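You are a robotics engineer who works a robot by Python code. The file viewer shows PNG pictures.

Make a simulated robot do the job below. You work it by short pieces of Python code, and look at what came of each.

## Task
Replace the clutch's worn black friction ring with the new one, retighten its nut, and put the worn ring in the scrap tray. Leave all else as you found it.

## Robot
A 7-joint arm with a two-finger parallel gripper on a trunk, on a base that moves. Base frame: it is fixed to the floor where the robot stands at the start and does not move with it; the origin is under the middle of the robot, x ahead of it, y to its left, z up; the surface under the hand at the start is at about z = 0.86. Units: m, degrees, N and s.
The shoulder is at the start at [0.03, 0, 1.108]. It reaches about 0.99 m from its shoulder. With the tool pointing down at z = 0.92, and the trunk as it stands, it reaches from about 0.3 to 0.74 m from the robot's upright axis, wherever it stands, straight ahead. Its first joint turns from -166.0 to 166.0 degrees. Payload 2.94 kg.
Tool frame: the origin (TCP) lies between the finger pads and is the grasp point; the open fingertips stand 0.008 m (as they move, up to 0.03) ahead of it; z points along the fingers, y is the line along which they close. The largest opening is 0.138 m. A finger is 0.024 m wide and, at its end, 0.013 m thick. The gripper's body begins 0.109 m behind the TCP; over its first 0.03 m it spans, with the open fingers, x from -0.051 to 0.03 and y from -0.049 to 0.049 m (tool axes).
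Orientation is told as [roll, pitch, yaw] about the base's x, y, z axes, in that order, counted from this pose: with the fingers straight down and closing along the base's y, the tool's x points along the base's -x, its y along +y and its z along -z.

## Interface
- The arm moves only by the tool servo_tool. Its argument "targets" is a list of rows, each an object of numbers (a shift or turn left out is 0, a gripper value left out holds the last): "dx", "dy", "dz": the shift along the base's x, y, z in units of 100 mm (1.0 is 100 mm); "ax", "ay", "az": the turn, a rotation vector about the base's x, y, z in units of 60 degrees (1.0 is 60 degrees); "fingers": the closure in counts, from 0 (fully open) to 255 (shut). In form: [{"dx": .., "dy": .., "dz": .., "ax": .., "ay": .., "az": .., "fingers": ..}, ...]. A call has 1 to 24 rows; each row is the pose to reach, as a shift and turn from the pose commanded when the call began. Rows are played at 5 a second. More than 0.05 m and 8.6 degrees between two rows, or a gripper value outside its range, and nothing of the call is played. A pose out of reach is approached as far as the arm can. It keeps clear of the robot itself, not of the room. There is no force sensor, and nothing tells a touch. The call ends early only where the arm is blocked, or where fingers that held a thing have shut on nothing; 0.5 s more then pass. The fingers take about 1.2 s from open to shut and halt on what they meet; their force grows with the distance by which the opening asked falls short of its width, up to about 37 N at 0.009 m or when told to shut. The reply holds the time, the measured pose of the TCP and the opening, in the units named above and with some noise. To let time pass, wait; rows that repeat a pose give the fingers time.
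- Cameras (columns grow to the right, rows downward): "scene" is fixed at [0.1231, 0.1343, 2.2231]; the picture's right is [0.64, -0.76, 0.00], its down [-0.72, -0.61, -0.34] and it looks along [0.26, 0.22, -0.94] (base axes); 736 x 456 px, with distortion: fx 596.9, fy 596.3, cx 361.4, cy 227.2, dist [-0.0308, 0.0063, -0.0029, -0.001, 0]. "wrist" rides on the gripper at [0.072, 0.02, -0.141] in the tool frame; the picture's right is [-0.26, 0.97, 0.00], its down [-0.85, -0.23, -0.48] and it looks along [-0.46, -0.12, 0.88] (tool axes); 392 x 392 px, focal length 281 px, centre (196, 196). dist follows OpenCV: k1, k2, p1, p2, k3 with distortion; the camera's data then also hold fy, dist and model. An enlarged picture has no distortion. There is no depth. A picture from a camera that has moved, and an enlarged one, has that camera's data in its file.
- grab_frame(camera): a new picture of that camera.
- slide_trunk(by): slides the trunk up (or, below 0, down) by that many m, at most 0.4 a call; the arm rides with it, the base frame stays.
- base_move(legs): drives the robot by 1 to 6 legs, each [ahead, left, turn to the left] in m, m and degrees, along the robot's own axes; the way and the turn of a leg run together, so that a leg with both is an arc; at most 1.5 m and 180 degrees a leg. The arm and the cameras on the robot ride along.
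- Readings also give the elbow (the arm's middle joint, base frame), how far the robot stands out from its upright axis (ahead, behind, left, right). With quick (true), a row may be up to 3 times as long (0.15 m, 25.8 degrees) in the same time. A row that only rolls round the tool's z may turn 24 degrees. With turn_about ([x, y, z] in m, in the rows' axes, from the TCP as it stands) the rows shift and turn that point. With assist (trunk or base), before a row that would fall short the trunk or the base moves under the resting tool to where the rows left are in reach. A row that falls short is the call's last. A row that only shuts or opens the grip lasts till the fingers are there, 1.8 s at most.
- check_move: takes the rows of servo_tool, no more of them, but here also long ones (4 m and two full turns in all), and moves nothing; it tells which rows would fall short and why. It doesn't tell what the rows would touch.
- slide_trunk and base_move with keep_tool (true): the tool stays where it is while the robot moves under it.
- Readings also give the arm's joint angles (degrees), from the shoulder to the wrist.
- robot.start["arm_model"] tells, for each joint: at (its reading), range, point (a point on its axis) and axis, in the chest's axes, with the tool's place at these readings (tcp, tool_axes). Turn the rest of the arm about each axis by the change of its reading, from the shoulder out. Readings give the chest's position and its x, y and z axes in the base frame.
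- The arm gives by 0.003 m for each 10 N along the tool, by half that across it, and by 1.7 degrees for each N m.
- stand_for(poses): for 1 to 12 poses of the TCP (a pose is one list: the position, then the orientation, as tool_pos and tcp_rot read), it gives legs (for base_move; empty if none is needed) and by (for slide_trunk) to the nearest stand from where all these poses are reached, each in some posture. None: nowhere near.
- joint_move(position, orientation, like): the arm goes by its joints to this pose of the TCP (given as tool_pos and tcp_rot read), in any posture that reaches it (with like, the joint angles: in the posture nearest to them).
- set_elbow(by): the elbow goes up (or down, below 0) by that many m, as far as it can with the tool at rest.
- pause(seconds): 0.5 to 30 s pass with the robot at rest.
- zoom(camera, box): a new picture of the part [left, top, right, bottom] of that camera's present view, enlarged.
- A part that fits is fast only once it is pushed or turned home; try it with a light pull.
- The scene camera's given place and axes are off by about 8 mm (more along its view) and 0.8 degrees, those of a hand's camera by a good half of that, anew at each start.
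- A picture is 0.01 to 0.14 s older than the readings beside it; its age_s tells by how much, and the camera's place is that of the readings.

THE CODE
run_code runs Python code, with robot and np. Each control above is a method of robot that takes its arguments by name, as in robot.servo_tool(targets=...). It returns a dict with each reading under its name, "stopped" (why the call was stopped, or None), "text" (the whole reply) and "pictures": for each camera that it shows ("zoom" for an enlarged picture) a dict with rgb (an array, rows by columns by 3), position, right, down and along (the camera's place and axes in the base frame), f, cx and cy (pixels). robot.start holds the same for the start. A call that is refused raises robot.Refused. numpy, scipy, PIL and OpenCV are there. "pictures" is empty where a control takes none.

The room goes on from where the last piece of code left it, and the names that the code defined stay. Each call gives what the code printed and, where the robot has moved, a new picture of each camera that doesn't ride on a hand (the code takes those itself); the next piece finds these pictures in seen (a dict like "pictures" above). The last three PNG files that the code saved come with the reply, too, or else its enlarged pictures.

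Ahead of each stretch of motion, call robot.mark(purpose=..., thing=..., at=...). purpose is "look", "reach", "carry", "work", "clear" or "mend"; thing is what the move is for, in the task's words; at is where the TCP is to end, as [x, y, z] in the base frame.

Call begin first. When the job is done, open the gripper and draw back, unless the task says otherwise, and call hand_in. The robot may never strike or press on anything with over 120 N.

Request:
begin()

```text
The code runs in /workdir/runs/start0.
clock: 0.0
tool_pos: [0.3727, 0.2199, 1.0989]
tcp_rot: [-0.1, 0.0, 0.0]
grip_width: 0.1379
joint angles: [-41.7, 5.4, -9.6, 105.4, 1.0, 69.3, 31.8]
elbow: [0.0831, 0.0391, 1.4641]
trunk travel left (down, up): [-0.328, 0.126]
robot x, y, heading: [0.0006, 0.0022, -0.2]
stands out: [0.423, 0.283, 0.313, 0.283]
chest position: [-0.0003, -0.0016, 1.107]
chest axes: [[1.0, 0.0, 0.0], [0.0, 1.0, 0.0], [0.0, 0.0, 1.0]]
at 0 s; pictures: scene
```

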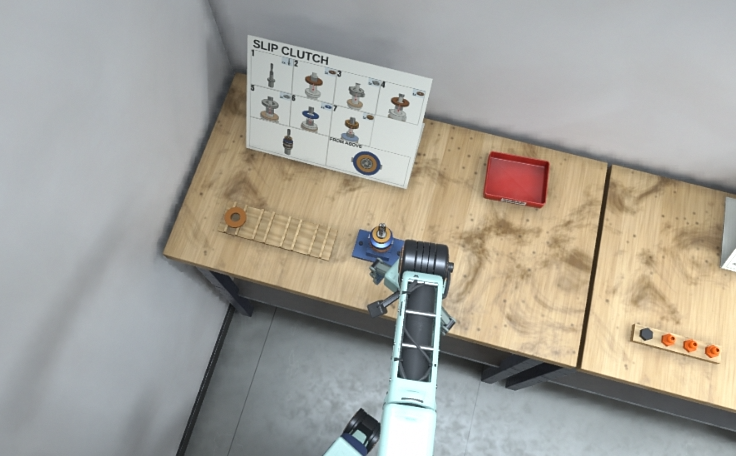

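```python
from PIL import Image
print(robot.start.keys())
print(robot.start['text'])
print(robot.start['arm_model'])
def save(p,name):
    Image.fromarray(np.asarray(p['rgb']).astype(np.uint8)).save(name)
z=robot.zoom(camera='scene',box=[240,25,440,195]); save(z['pictures']['zoom'],'a.png'); print(z['text'])
z2=robot.zoom(camera='scene',box=[335,205,425,275]); save(z2['pictures']['zoom'],'b.png')
z3=robot.zoom(camera='scene',box=[210,190,350,275]); save(z3['pictures']['zoom'],'c.png')
print({k:v for k,v in z2['pictures']['zoom'].items() if k!='rgb'}, z2['pictures']['zoom']['rgb'].shape)
```

```text
dict_keys(['stopped', 'text', 'clock', 'tool_pos', 'tcp_rot', 'grip_width', 'joint angles', 'elbow', 'trunk travel left (down, up)', 'robot x, y, heading', 'stands out', 'chest position', 'chest axes', 'pictures', 'arm_model'])
clock: 0.0
tool_pos: [0.3727, 0.2199, 1.0989]
tcp_rot: [-0.1, 0.0, 0.0]
grip_width: 0.1379
joint angles: [-41.7, 5.4, -9.6, 105.4, 1.0, 69.3, 31.8]
elbow: [0.0831, 0.0391, 1.4641]
trunk travel left (down, up): [-0.328, 0.126]
robot x, y, heading: [0.0006, 0.0022, -0.2]
stands out: [0.423, 0.283, 0.313, 0.283]
chest position: [-0.0003, -0.0016, 1.107]
chest axes: [[1.0, 0.0, 0.0], [0.0, 1.0, 0.0], [0.0, 0.0, 1.0]]
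{'at': [-41.7, 5.4, -9.59, 105.4, 0.97, 69.29, 31.8], 'range': [[-164.0, 164.0], [-84.0, 118.0], [-147.0, 147.0], [2.0, 147.0], [-164.0, 164.0], [-115.0, 115.0], [-172.0, 172.0]], 'point': [[0.03, 0.0, -0.14], [0.03, 0.0, 0.0], [0.0376, 0.0068, 0.1075], [0.0842, 0.0406, 0.3552], [0.1832, 0.1027, 0.3476], [0.3723, 0.22, 0.2634], [0.3723, 0.22, 0.1934]], 'axis': [[0.0, 0.0, -1.0], [-0.6652, 0.7467, 0.0], [0.0703, 0.0626, 0.9956], [-0.532, 0.8466, -0.0157], [0.7949, 0.493, -0.3538], [-0.527, 0.8498, 0.0001], [-0.0002, 0.0001, -1.0]], 'slides': [False, False, False, False, False, False, False], 'tcp': [0.3723, 0.2201, -0.0086], 'tool_axes': [[-1.0, -0.0001, 0.0002], [-0.0001, 1.0, 0.0001], [-0.0002, 0.0001, -1.0]]}
2.67 times; it has an f, cx and cy of its own
{'position': array([0.1231, 0.1343, 2.2231]), 'right': array([ 0.6447, -0.7645,  0.    ]), 'down': array([-0.7179, -0.6054, -0.3437]), 'along': array([ 0.2627,  0.2216, -0.9391]), 'f': 3867.8, 'cx': 247.2, 'cy': 143.7, 'age_s': 0.084} (454, 736, 3)
at 0 s; pictures: a.png, b.png, c.png
```

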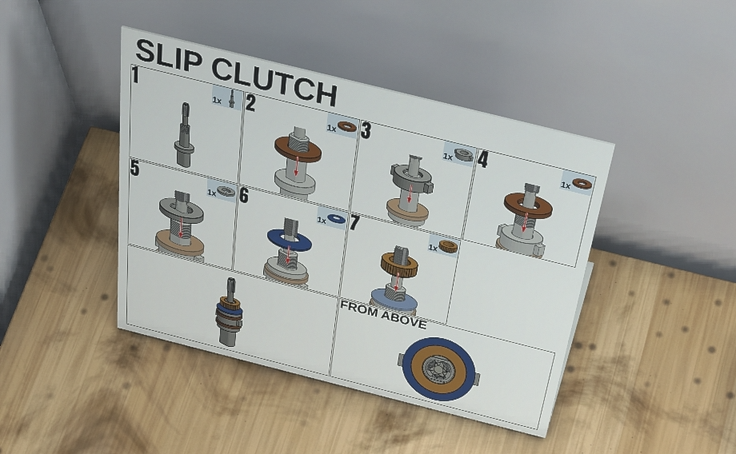

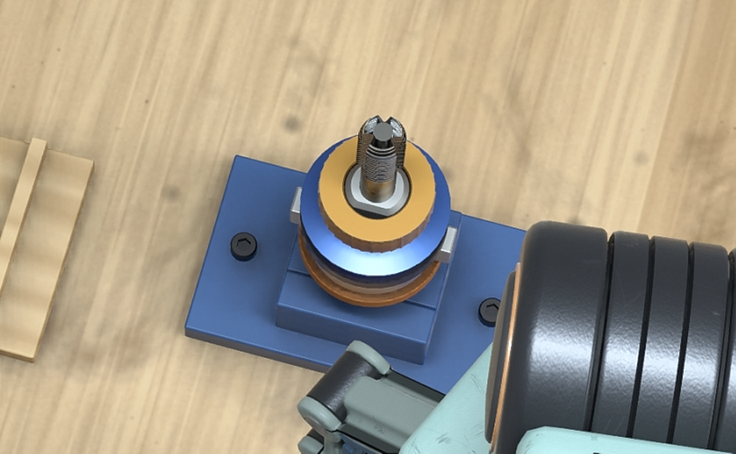

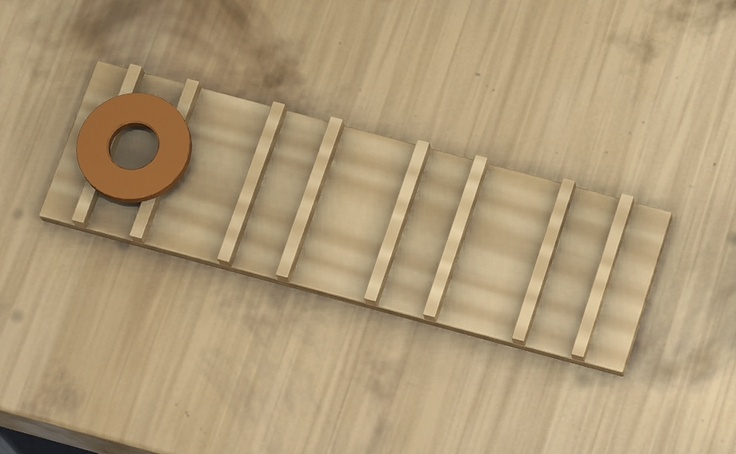

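```python
def zm(box,name=None,cam='scene'):
    z=robot.zoom(camera=cam,box=box); p=z['pictures']['zoom']
    if name: save(p,name)
    return p
p=zm([245,45,345,105],'a.png');p=zm([330,65,430,125],'b.png');p=zm([245,85,345,160],'c.png')
```

```text
at 0 s; pictures: a.png, b.png, c.png
```

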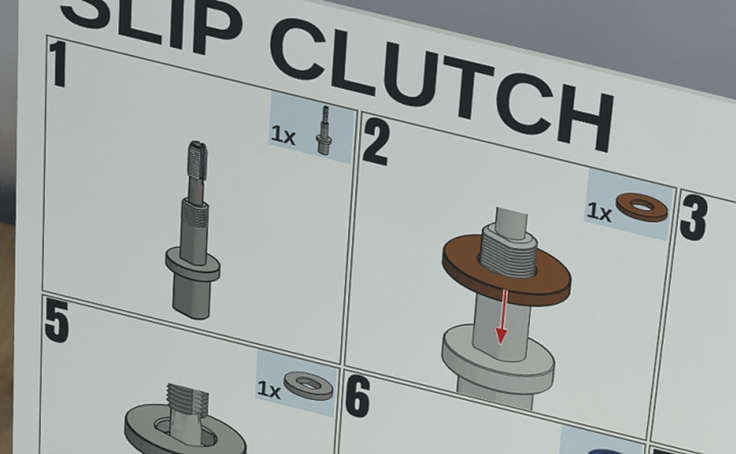

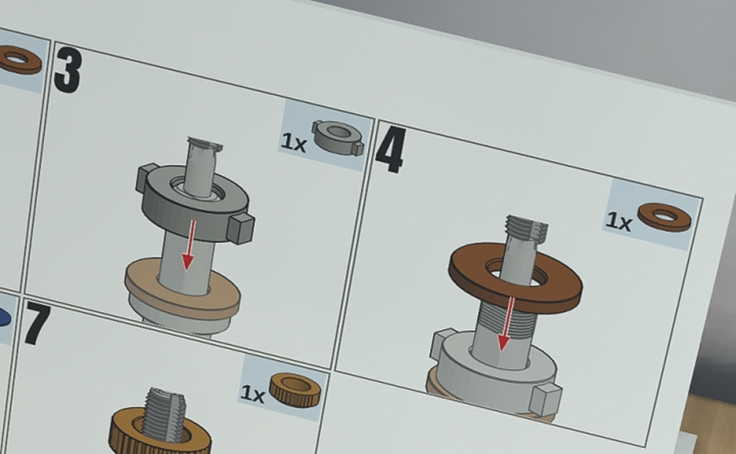

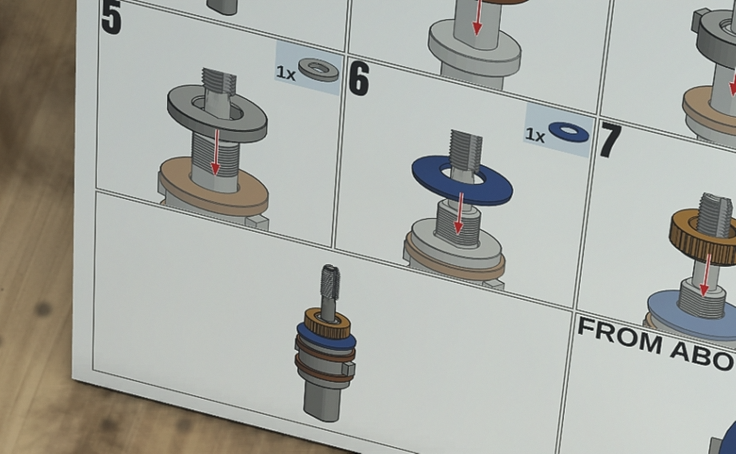

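```python
p=zm([320,105,420,185],'a.png');p=zm([470,140,570,215],'b.png')
w=robot.grab_frame(camera='wrist'); pw=w['pictures']['wrist']; print({k:v for k,v in pw.items() if k!='rgb'})
Image.fromarray(pw['rgb']).resize((784,784),Image.LANCZOS).save('c.png')
```

```text
{'position': array([0.3014, 0.2382, 1.2394]), 'right': array([0.262 , 0.9651, 0.0012]), 'down': array([ 0.848 , -0.2309,  0.4772]), 'along': array([ 0.4608, -0.124 , -0.8788]), 'f': 281.3, 'cx': 196.0, 'cy': 196.0, 'age_s': 0.032}
at 0 s; pictures: a.png, b.png, c.png
```

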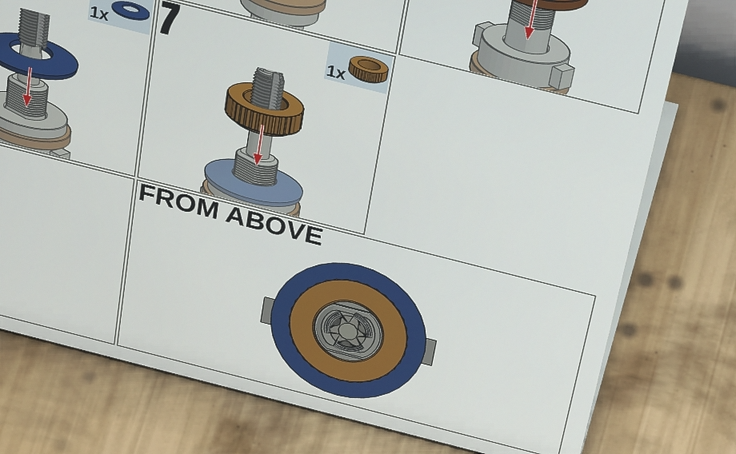

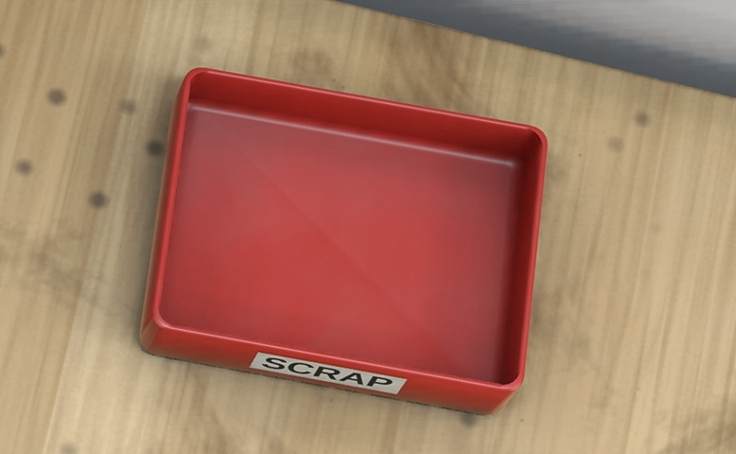

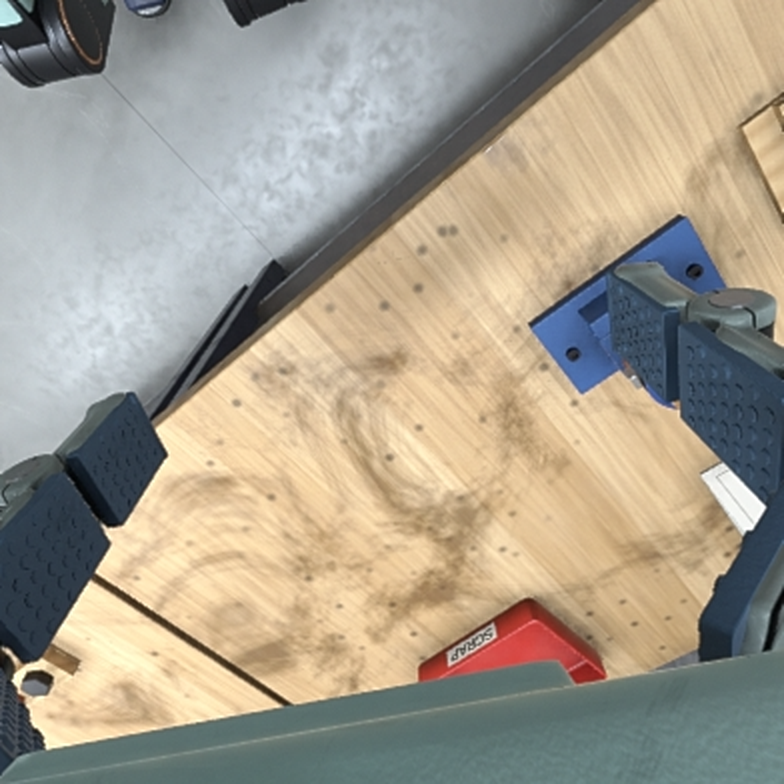

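```python
import cv2
def ray(p,u,v):
    d=np.array(p['along'])+np.array(p['right'])*(u-p['cx'])/p['f']+np.array(p['down'])*(v-p['cy'])/p.get('fy',p['f'])
    return d/np.linalg.norm(d)
def onz(p,u,v,z):
    d=ray(p,u,v); o=np.array(p['position']); return o+d*(z-o[2])/d[2]
def proj(p,X):
    X=np.atleast_2d(X)-np.array(p['position'])
    a=X@np.array(p['along'])
    return np.stack([p['cx']+p['f']*(X@np.array(p['right']))/a,p['cy']+p.get('fy',p['f'])*(X@np.array(p['down']))/a],1)
def avgzoom(box,n=4,cam='scene'):
    ps=[zm(box,cam=cam) for _ in range(n)]
    p=dict(ps[0]); p['rgb']=np.mean([q['rgb'].astype(float) for q in ps],0).astype(np.uint8); return p
def crop(p,box,s,name,grid=None):
    im=Image.fromarray(p['rgb']).crop(box); im=im.resize((im.width*s,im.height*s),Image.BICUBIC)
    if grid:
        from PIL import ImageDraw
        d=ImageDraw.Draw(im)
        for u in range((box[0]//grid+1)*grid,box[2],grid):
            d.line([((u-box[0])*s,0),((u-box[0])*s,8)],fill=(255,0,0)); d.text(((u-box[0])*s+2,8),str(u),fill=(255,0,0))
        for v in range((box[1]//grid+1)*grid,box[3],grid):
            d.line([(0,(v-box[1])*s),(8,(v-box[1])*s)],fill=(255,0,0)); d.text((10,(v-box[1])*s-4),str(v),fill=(255,0,0))
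    im.save(name)
pc=avgzoom([335,205,425,275])
crop(pc,(260,100,490,380),4,'a.png',20)
pr=avgzoom([215,192,340,270]); save(pr,'b.png')
print({k:v for k,v in pr.items() if k!='rgb'})
print(onz(pc,186,335,0.86),onz(pc,236,155,0.872),onz(pc,243,246,0.875),onz(pc,492,312,0.875))
print(onz(pw,695/2,270/2,0.875),onz(pw,573/2,353/2,0.875))
```

```text
{'position': array([0.1231, 0.1343, 2.2231]), 'right': array([ 0.6447, -0.7645,  0.    ]), 'down': array([-0.7179, -0.6054, -0.3437]), 'along': array([ 0.2627,  0.2216, -0.9391]), 'f': 3467.8, 'cx': 856.2, 'cy': 204.3, 'age_s': 0.084}
[0.43246287 0.42478947 0.86      ] [0.49495016 0.45341898 0.872     ] [0.46860501 0.42777677 0.875     ] [0.50781769 0.34183116 0.875     ]
[0.45657505 0.40370568 0.875     ] [0.49581722 0.31915561 0.875     ]
at 0 s; pictures: a.png, b.png
```

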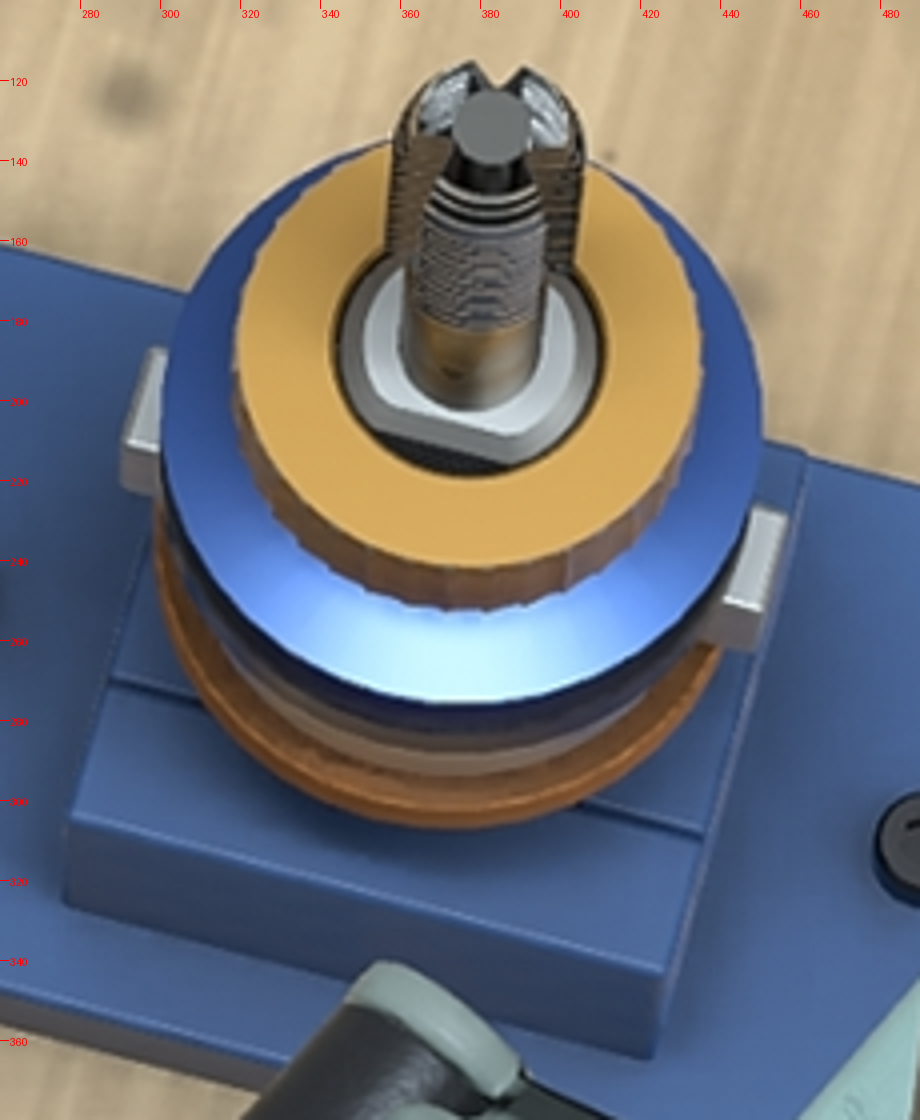

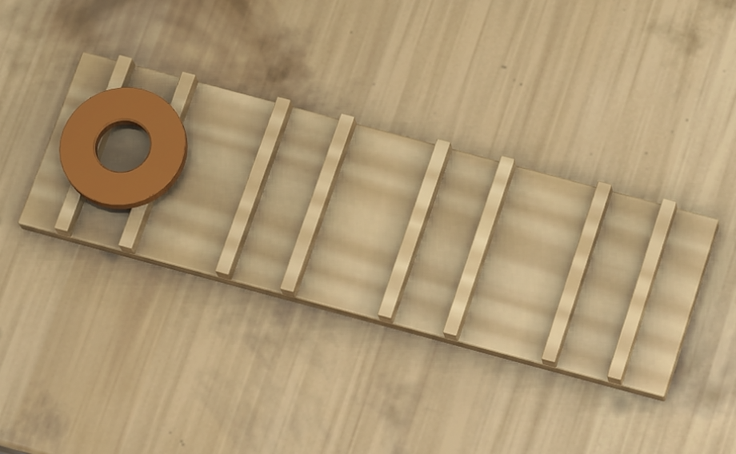

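```python
ps=robot.start['pictures']['scene']
print({k:v for k,v in ps.items() if k!='rgb'})
def und(p,u,v):
    K=np.array([[p['f'],0,p['cx']],[0,p.get('fy',p['f']),p['cy']],[0,0,1]])
    x=cv2.undistortPoints(np.array([[[u,v]]],float),K,np.array(p['dist']),P=K)[0,0]; return x
off=np.array([-0.012,-0.023,0])
print('ring',onz(pr,123,146,0.885)+off)
for a,b in [((283,99),(223,274)),((347,115),(288,290)),((443,141),(385,317)),((507,158),(450,335)),((604,184),(549,361)),((669,200),(614,379)),((126,56),(61,230)),((189,73),(126,246))]:
    A=onz(pr,*a,0.875)+off;B=onz(pr,*b,0.875)+off; print(A.round(4),B.round(4),((A+B)/2).round(4),np.degrees(np.arctan2(*(A-B)[1::-1])))
print('ring diam',np.linalg.norm(onz(pr,60,146,0.885)-onz(pr,186,146,0.885)),np.linalg.norm(onz(pr,95,146,0.885)-onz(pr,151,146,0.885)))
pt=avgzoom([470,140,570,215])
for uv in [(190,70),(545,130),(520,390),(150,322)]: print('tray',onz(pt,*uv,0.90)+off)
for uv in [(165,255),(300,292),(578,367),(730,408)]: print('edge',onz(ps,*und(ps,*uv),0.86)+off)
for uv in [(247,148),(407,189)]: print('board',onz(ps,*und(ps,*uv),0.86)+off)
print(robot.stand_for(poses=[[0.476,0.361,0.95,0,0,25],[0.476,0.361,1.05,0,0,25],[0.33,0.68,0.88,0,0,25],[0.81,0.21,0.92,0,0,25]]))
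```

```text
{'position': array([0.1231, 0.1343, 2.2231]), 'right': array([ 0.6447, -0.7645,  0.    ]), 'down': array([-0.7179, -0.6054, -0.3437]), 'along': array([ 0.2627,  0.2216, -0.9391]), 'f': 596.9, 'cx': 361.4, 'cy': 227.2, 'fy': 596.3, 'dist': array([-0.0308,  0.0063, -0.0029, -0.001 ,  0.    ]), 'model': 'radial', 'age_s': 0.084}
ring [0.30960918 0.67534018 0.885     ]
[0.3694 0.6431 0.875 ] [0.2971 0.6087 0.875 ] [0.3333 0.6259 0.875 ] 25.481872650907718
[0.3814 0.6177 0.875 ] [0.3093 0.5835 0.875 ] [0.3454 0.6006 0.875 ] 25.397647913300577
[0.3987 0.5792 0.875 ] [0.3264 0.5451 0.875 ] [0.3625 0.5621 0.875 ] 25.221145590511316
[0.4102 0.5537 0.875 ] [0.3378 0.5196 0.875 ] [0.374  0.5366 0.875 ] 25.2276311852234
[0.4276 0.5152 0.875 ] [0.3556 0.4812 0.875 ] [0.3916 0.4982 0.875 ] 25.23538215908768
[0.4397 0.4899 0.875 ] [0.3669 0.4559 0.875 ] [0.4033 0.4729 0.875 ] 25.038870725420946
[0.341 0.707 0.875] [0.2679 0.6731 0.875 ] [0.3045 0.69   0.875 ] 24.87421259928732
[0.3525 0.6814 0.875 ] [0.2802 0.6477 0.875 ] [0.3164 0.6645 0.875 ] 24.97200327986331
ring diam 0.05209487807692981 0.0231532791453022
tray [0.84089351 0.30684246 0.9       ]
tray [0.91198268 0.18018069 0.9       ]
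tray [0.81009643 0.12348122 0.9       ]
tray [0.73924331 0.2530034  0.9       ]
edge [0.13423722 0.74670674 0.86      ]
edge [0.27605933 0.43850762 0.86      ]
edge [ 0.54998179 -0.15784799  0.86      ]
edge [ 0.69187544 -0.47069217  0.86      ]
board [0.4686977 0.7955453 0.86     ]
board [0.64311101 0.41146835 0.86      ]
{'stopped': None, 'text': 'legs: [[0.15, 0.075, 0.0]]\nby: 0.0', 'legs': [[0.15, 0.075, 0.0]], 'by': 0.0, 'pictures': {}}
at 0 s; pictures: scene, 020_zoom.png, 021_zoom.png, 022_zoom.png
```

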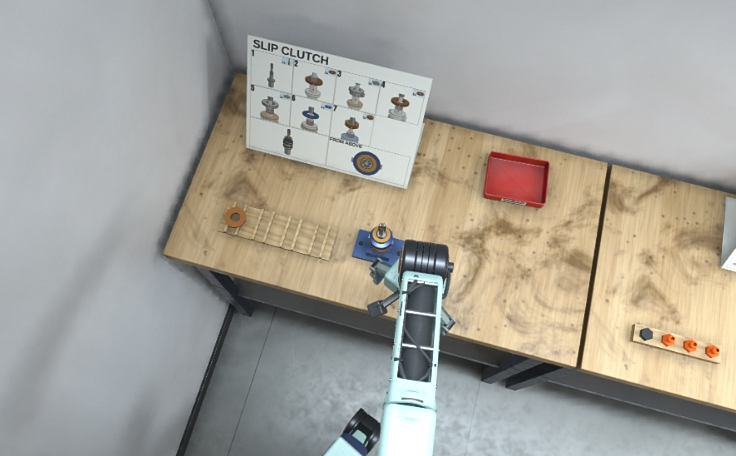

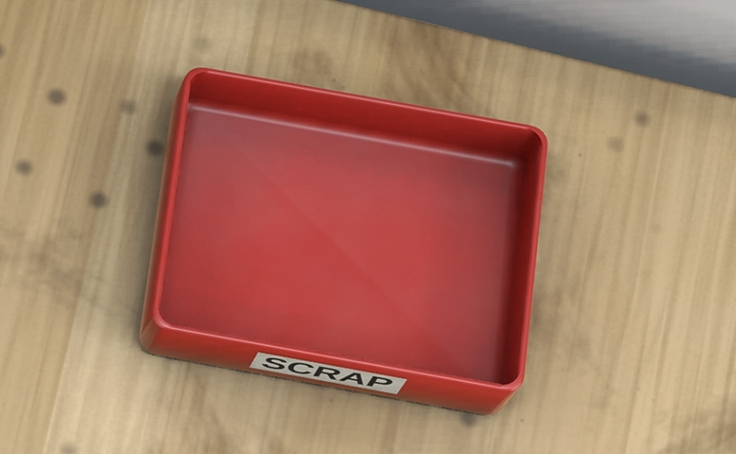

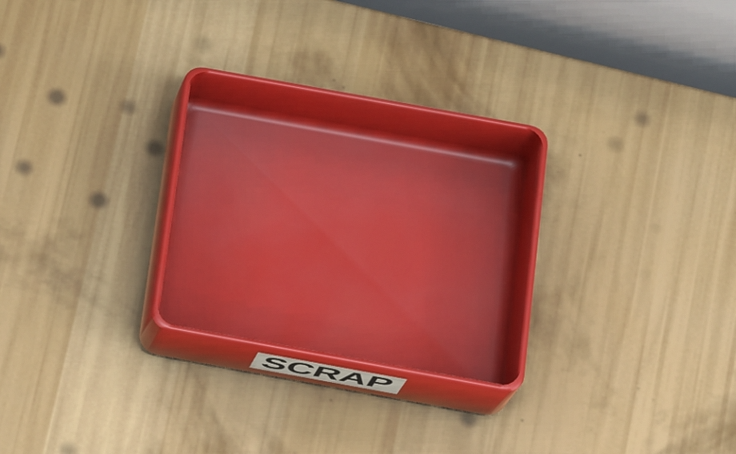

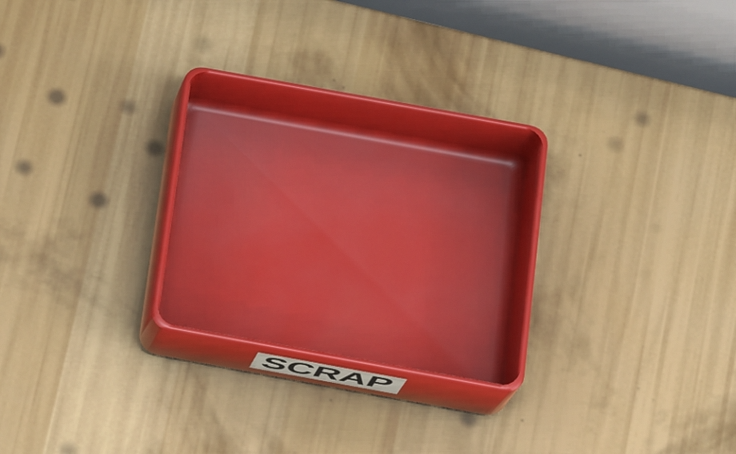

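```python
import time, pickle
from scipy.spatial.transform import Rotation as Rot
R0=np.diag([-1.,1,-1])
def Rtool(rpy): return Rot.from_euler('xyz',rpy,degrees=True).as_matrix()@R0
def wmosaic(n=3,box=(0,0,392,392)):
    W=box[2]-box[0]; t=W/n; s=392/t
    S=int(round(392*n)); F=281.3*s; CX=(196-box[0])*s; CY=(196-box[1])*s
    acc=np.zeros((S,S,3)); wt=np.zeros((S,S)); P=[];Rs=[];T=[];Q=[];info=[]
    for j in range(n):
        for i in range(n):
            z=robot.zoom(camera='wrist',box=[box[0]+i*t,box[1]+j*t,box[0]+(i+1)*t,box[1]+(j+1)*t]); p=z['pictures']['zoom']
            info.append((p['f'],p['cx'],p['cy'],p['rgb'].shape))
            k=F/p['f']; M=np.array([[k,0,CX-k*p['cx']],[0,k,CY-k*p['cy']]])
            acc+=cv2.warpAffine(p['rgb'].astype(np.float32),M,(S,S)); wt+=cv2.warpAffine(np.ones(p['rgb'].shape[:2],np.float32),M,(S,S))
            P.append(p['position']); Rs.append(np.stack([p['right'],p['down'],p['along']],1))
    R=Rot.from_matrix(np.array(Rs)).mean().as_matrix()
    return dict(rgb=np.clip(acc/np.maximum(wt,1e-3)[...,None],0,255).astype(np.uint8),f=F,cx=CX,cy=CY,position=np.mean(P,0),right=R[:,0],down=R[:,1],along=R[:,2],sd=np.std(P,0),info=info,last=z)
t0=time.time(); m0=wmosaic(4); print(time.time()-t0,m0['sd'],m0['info'],m0['last']['text'],m0['last'].keys())
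save(m0,'a.png')
print(w['text'])
p=zm([280,330,560,456],'b.png')
```

```text
7.680087089538574 [5.55111512e-17 0.00000000e+00 0.00000000e+00] [(1125.0, 784.0, 784.0, (392, 392, 3)), (1125.0, 392.0, 784.0, (392, 392, 3)), (1125.0, 0.0, 784.0, (392, 392, 3)), (1125.0, -392.0, 784.0, (392, 392, 3)), (1125.0, 784.0, 392.0, (392, 392, 3)), (1125.0, 392.0, 392.0, (392, 392, 3)), (1125.0, 0.0, 392.0, (392, 392, 3)), (1125.0, -392.0, 392.0, (392, 392, 3)), (1125.0, 784.0, 0.0, (392, 392, 3)), (1125.0, 392.0, 0.0, (392, 392, 3)), (1125.0, 0.0, 0.0, (392, 392, 3)), (1125.0, -392.0, 0.0, (392, 392, 3)), (1125.0, 784.0, -392.0, (392, 392, 3)), (1125.0, 392.0, -392.0, (392, 392, 3)), (1125.0, 0.0, -392.0, (392, 392, 3)), (1125.0, -392.0, -392.0, (392, 392, 3))] 4.00 times; it has an f, cx and cy of its own dict_keys(['stopped', 'text', '4.00 times; it has an f, cx and cy of its own', 'pictures'])
taken
at 0 s; pictures: a.png, b.png
```

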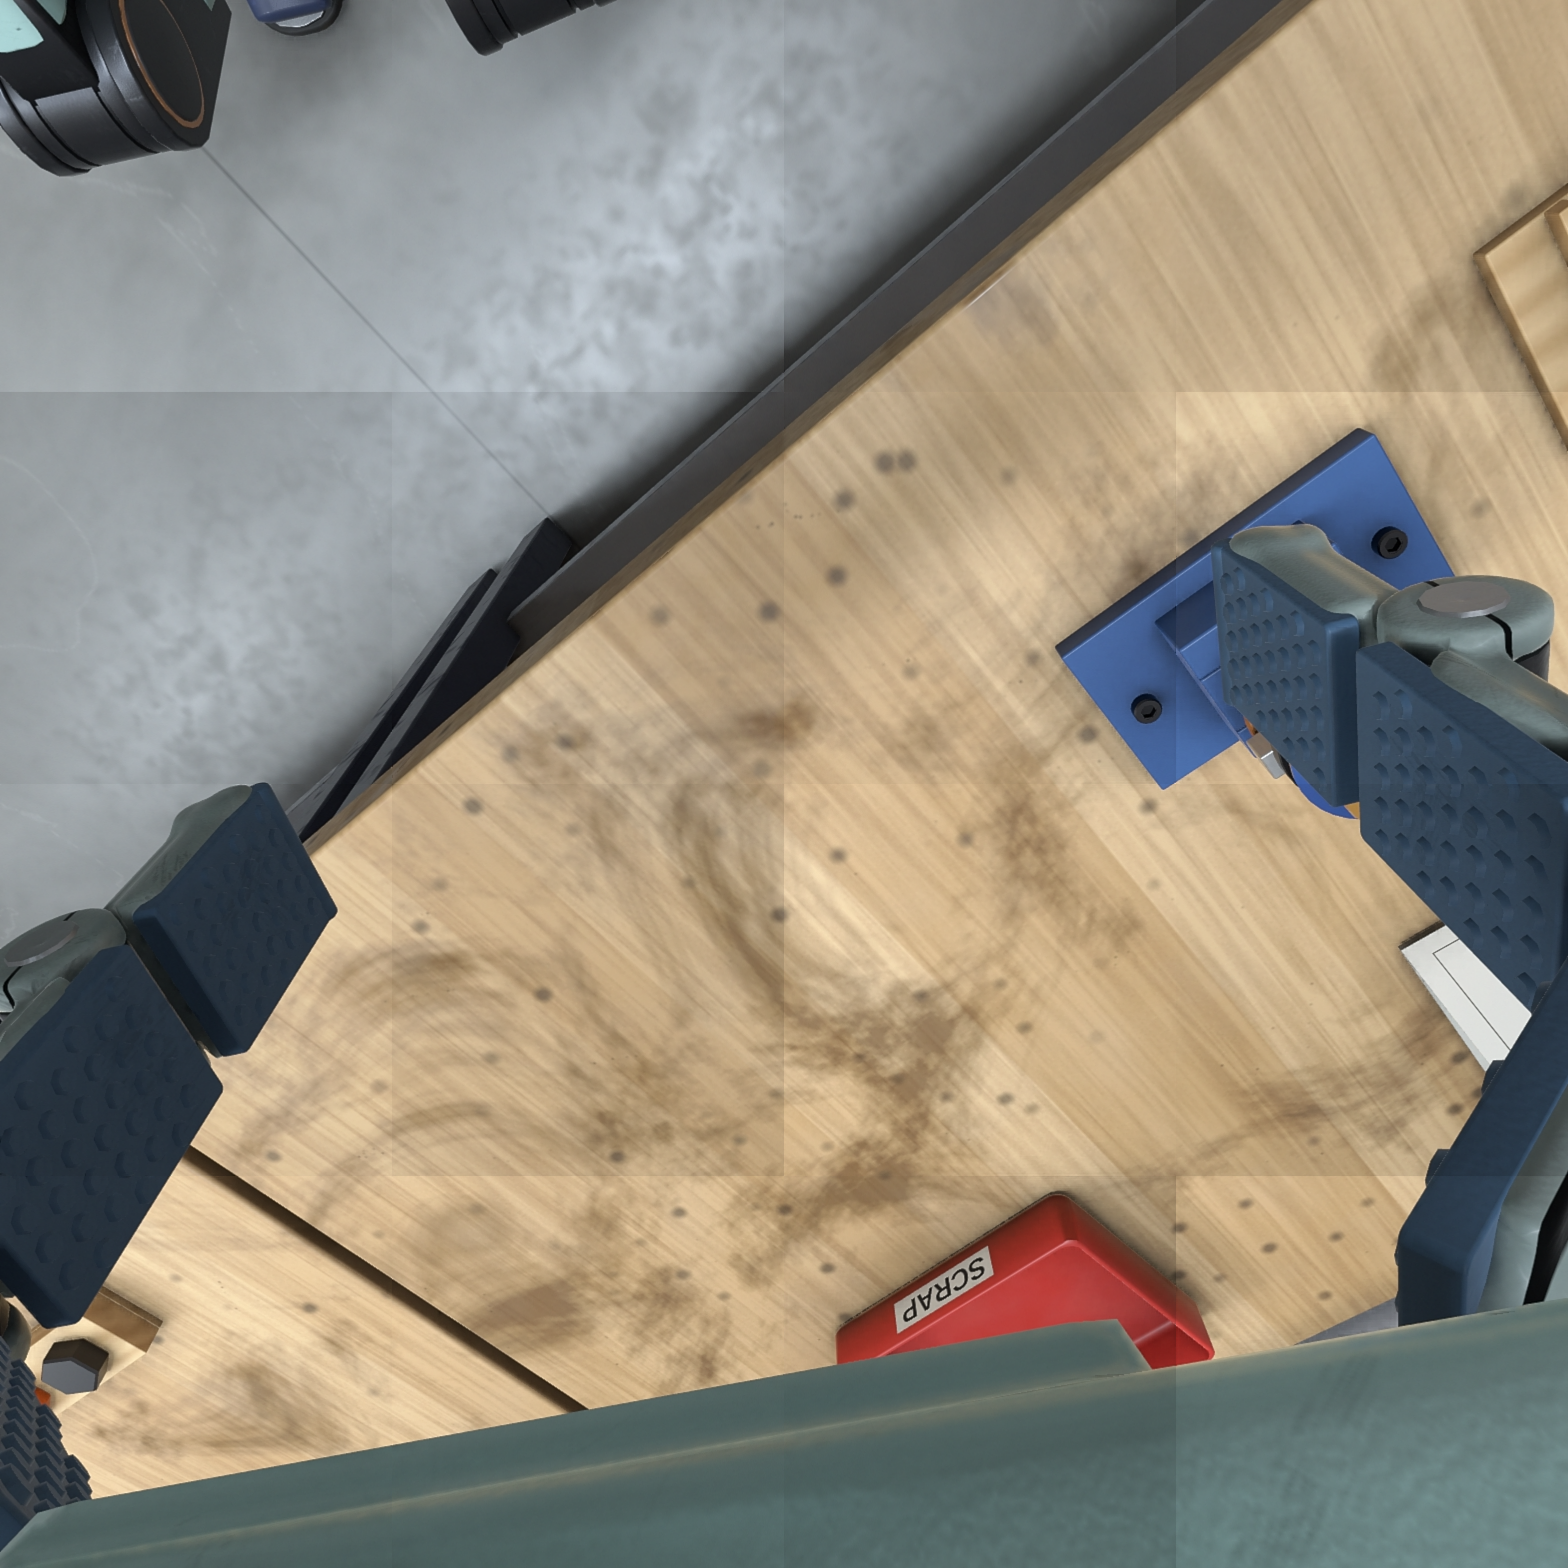

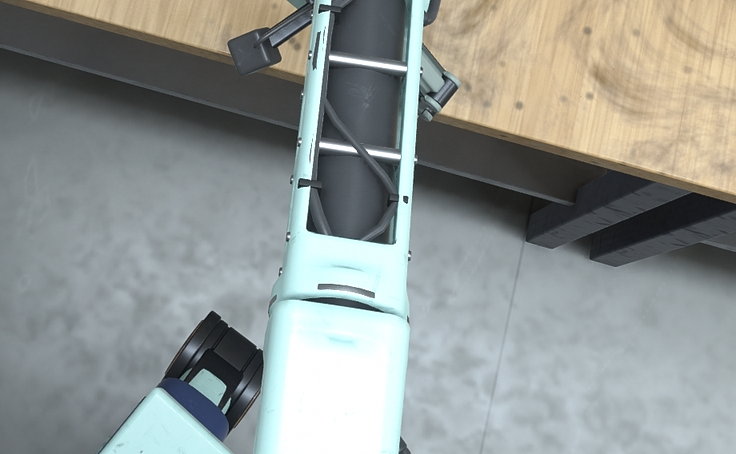

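```python
def smosaic(box=(190,130,580,330),nx=3,ny=3):
    F=3000.; s=F/596.9; CX=(361.4-box[0])*s; CY=(227.2-box[1])*s
    Wd=int((box[2]-box[0])*s); H=int((box[3]-box[1])*s); tx=(box[2]-box[0])/nx; ty=(box[3]-box[1])/ny
    acc=np.zeros((H,Wd,3)); wt=np.zeros((H,Wd))
    for j in range(ny):
        for i in range(nx):
            p=zm([box[0]+i*tx-3,box[1]+j*ty-3,box[0]+(i+1)*tx+3,box[1]+(j+1)*ty+3])
            k=F/p['f']; M=np.array([[k,0,CX-k*p['cx']],[0,k,CY-k*p['cy']]])
            acc+=cv2.warpAffine(p['rgb'].astype(np.float32),M,(Wd,H)); wt+=cv2.warpAffine(np.ones(p['rgb'].shape[:2],np.float32),M,(Wd,H))
    q=dict(p); q.update(rgb=np.clip(acc/np.maximum(wt,1e-3)[...,None],0,255).astype(np.uint8),f=F,cx=CX,cy=CY); return q
s0=smosaic()
# heights on the clutch axis from the scene camera
ax=(onz(pc,243,246,0.875)+onz(pc,492,312,0.875))/2
for nme,uv in [('top',(383,131)),('nut top',(377,187)),('spring',(375,204)),('low ring',(372,232))]:
    zs=np.arange(0.86,1.1,0.001); e=[np.linalg.norm(onz(pc,*uv,z)[:2]-ax[:2]) for z in zs]; print(nme,zs[np.argmin(e)],min(e))
robot.mark(purpose='reach',thing='nut',at=[0.37,0.41,1.10])
r=robot.base_move(legs=[[0.133,0.025,25]]); print(r['text'])
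m1=wmosaic(4); save(m1,'a.png'); print(m1['position'])
```

```text
top 1.0310000000000001 0.0006951316155106942
nut top 0.9760000000000001 0.0004452568707823381
spring 0.9590000000000001 0.00034947353464895623
low ring 0.928 0.00021944521919228208
clock: 1.8
tool_pos: [0.3653, 0.4112, 1.0986]
tcp_rot: [0.0, -0.1, 25.4]
grip_width: 0.1379
joint angles: [-41.7, 5.4, -9.6, 105.4, 0.9, 69.3, 31.8]
elbow: [0.1826, 0.1249, 1.4622]
trunk travel left (down, up): [-0.328, 0.126]
robot x, y, heading: [0.1205, 0.0529, 25.0]
stands out: [0.423, 0.283, 0.313, 0.283]
chest position: [0.1232, 0.0522, 1.1079]
chest axes: [[0.9044, 0.4266, 0.0003], [-0.4266, 0.9044, 0.0], [-0.0002, -0.0001, 1.0]]
[0.2921 0.3972 1.2409]
at 2 s; pictures: scene, a.png
```

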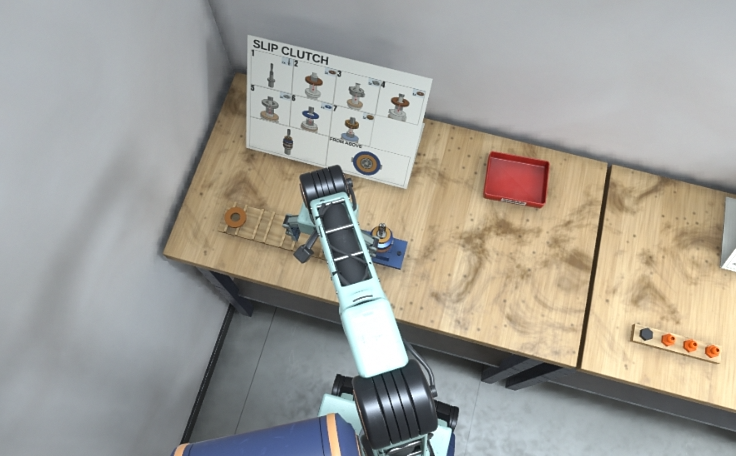

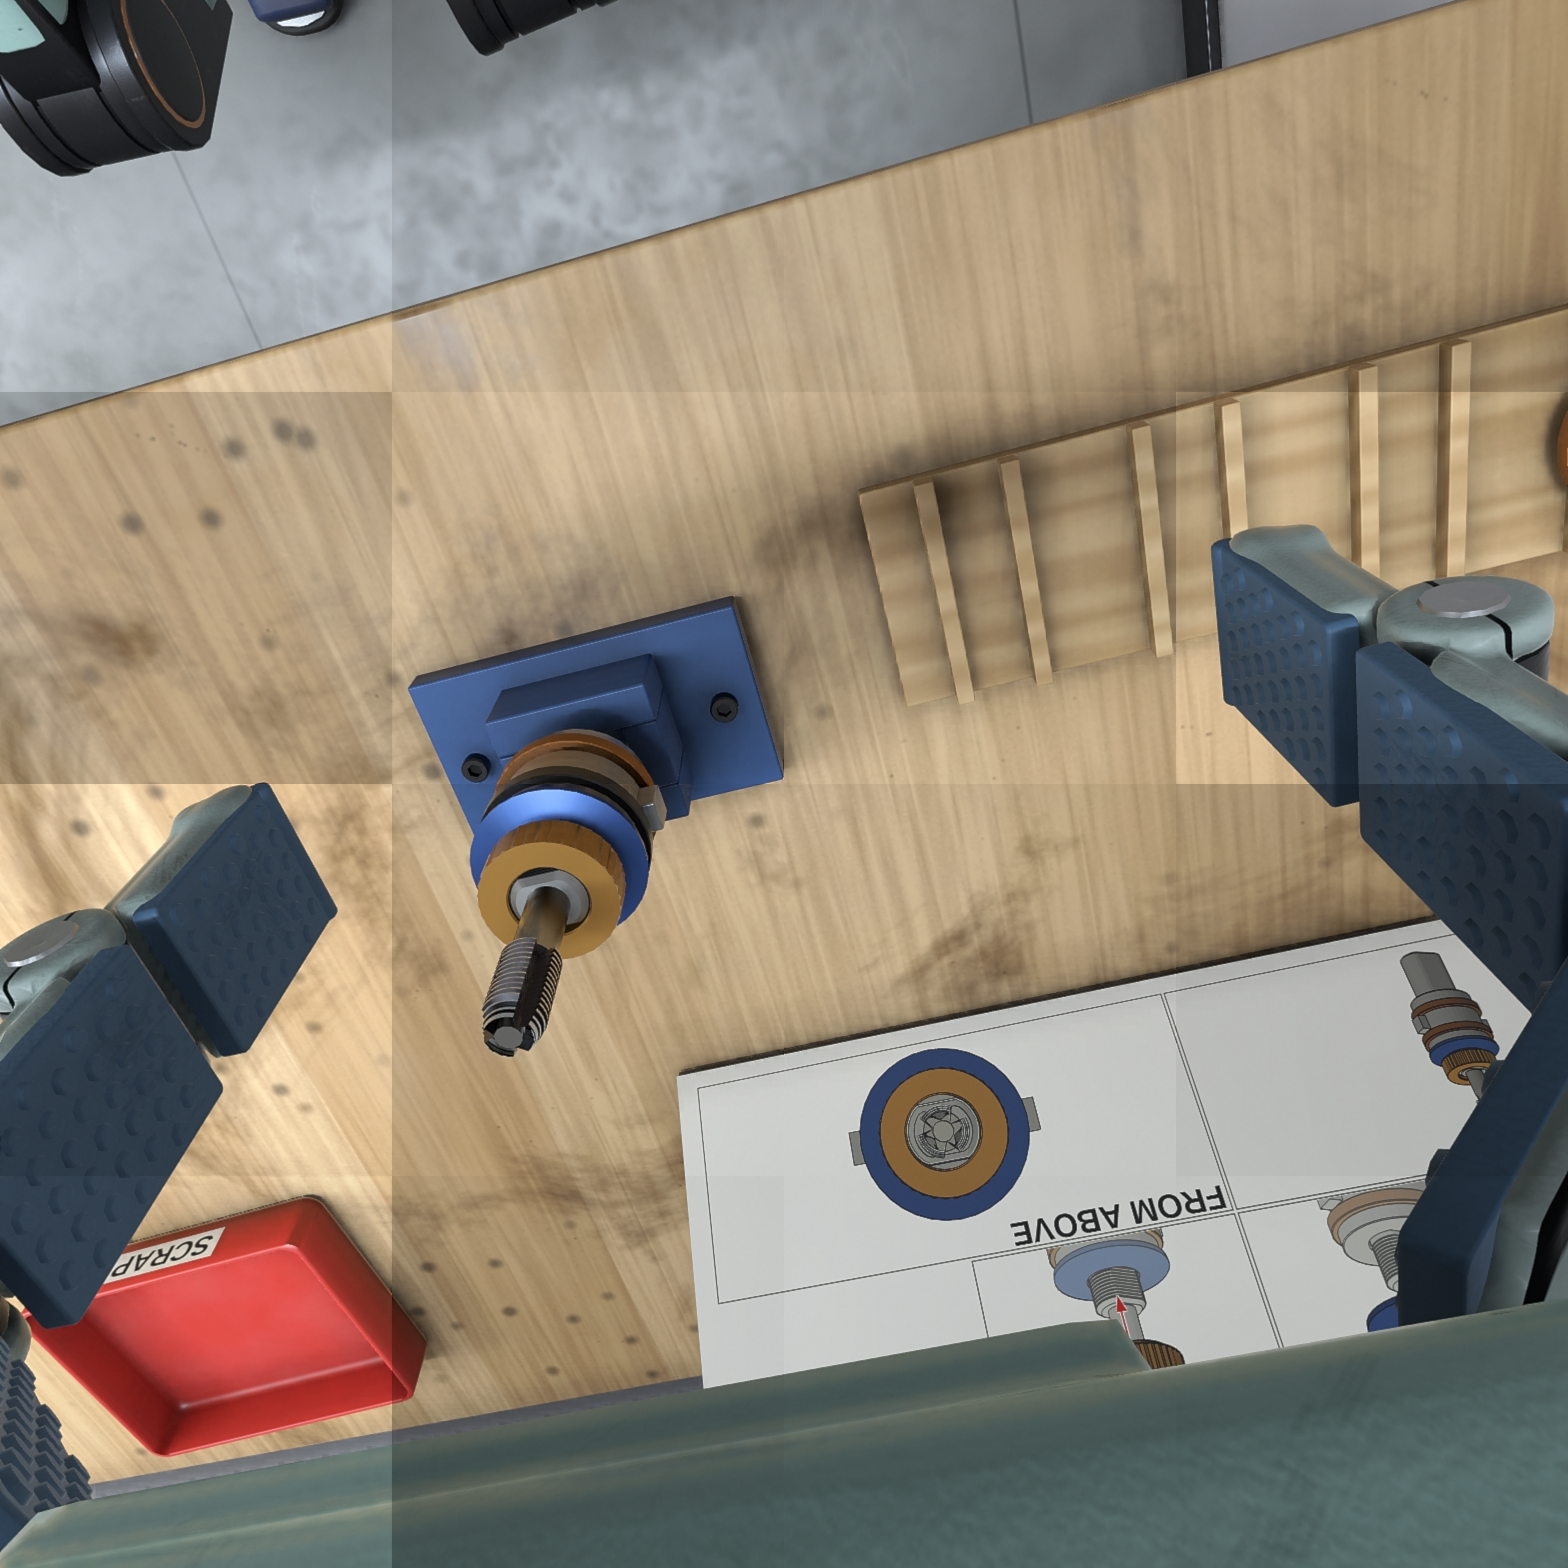

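```python
c1=avgzoom([108,178,173,243],cam='wrist'); crop(c1,(0,0,392,392),3,'a.png',40)
g=c1['rgb'].astype(float)/255; q=dict(c1); q['rgb']=(g**0.5*255).astype(np.uint8); crop(q,(40,0,360,200),4,'b.png',20)
print({k:v for k,v in c1.items() if k!='rgb'})
print(robot.check_move(targets=[dict(dx=1.1,dy=-0.5,az=-150/60)])['text'])
print(robot.check_move(targets=[dict(dx=1.1,dy=-0.5,az=-150/60),dict(dx=1.1,dy=-0.5,dz=-1.1,az=-150/60),dict(dx=1.1,dy=-0.5,dz=-1.1,az=0),dict(dx=1.1,dy=-0.5,dz=-1.1,az=175/60)]))
```

```text
{'position': array([0.2921, 0.3972, 1.2409]), 'right': array([-1.754e-01,  9.845e-01, -6.000e-04]), 'down': array([0.8661, 0.1547, 0.4752]), 'along': array([ 0.468 ,  0.0829, -0.8798]), 'f': 1696.2, 'cx': 530.7, 'cy': 108.6, 'age_s': 0.024}
every row is in reach
{'stopped': None, 'text': 'every row is in reach', 'every row is in reach': '', 'pictures': {}}
at 2 s; pictures: scene, a.png, b.png
```

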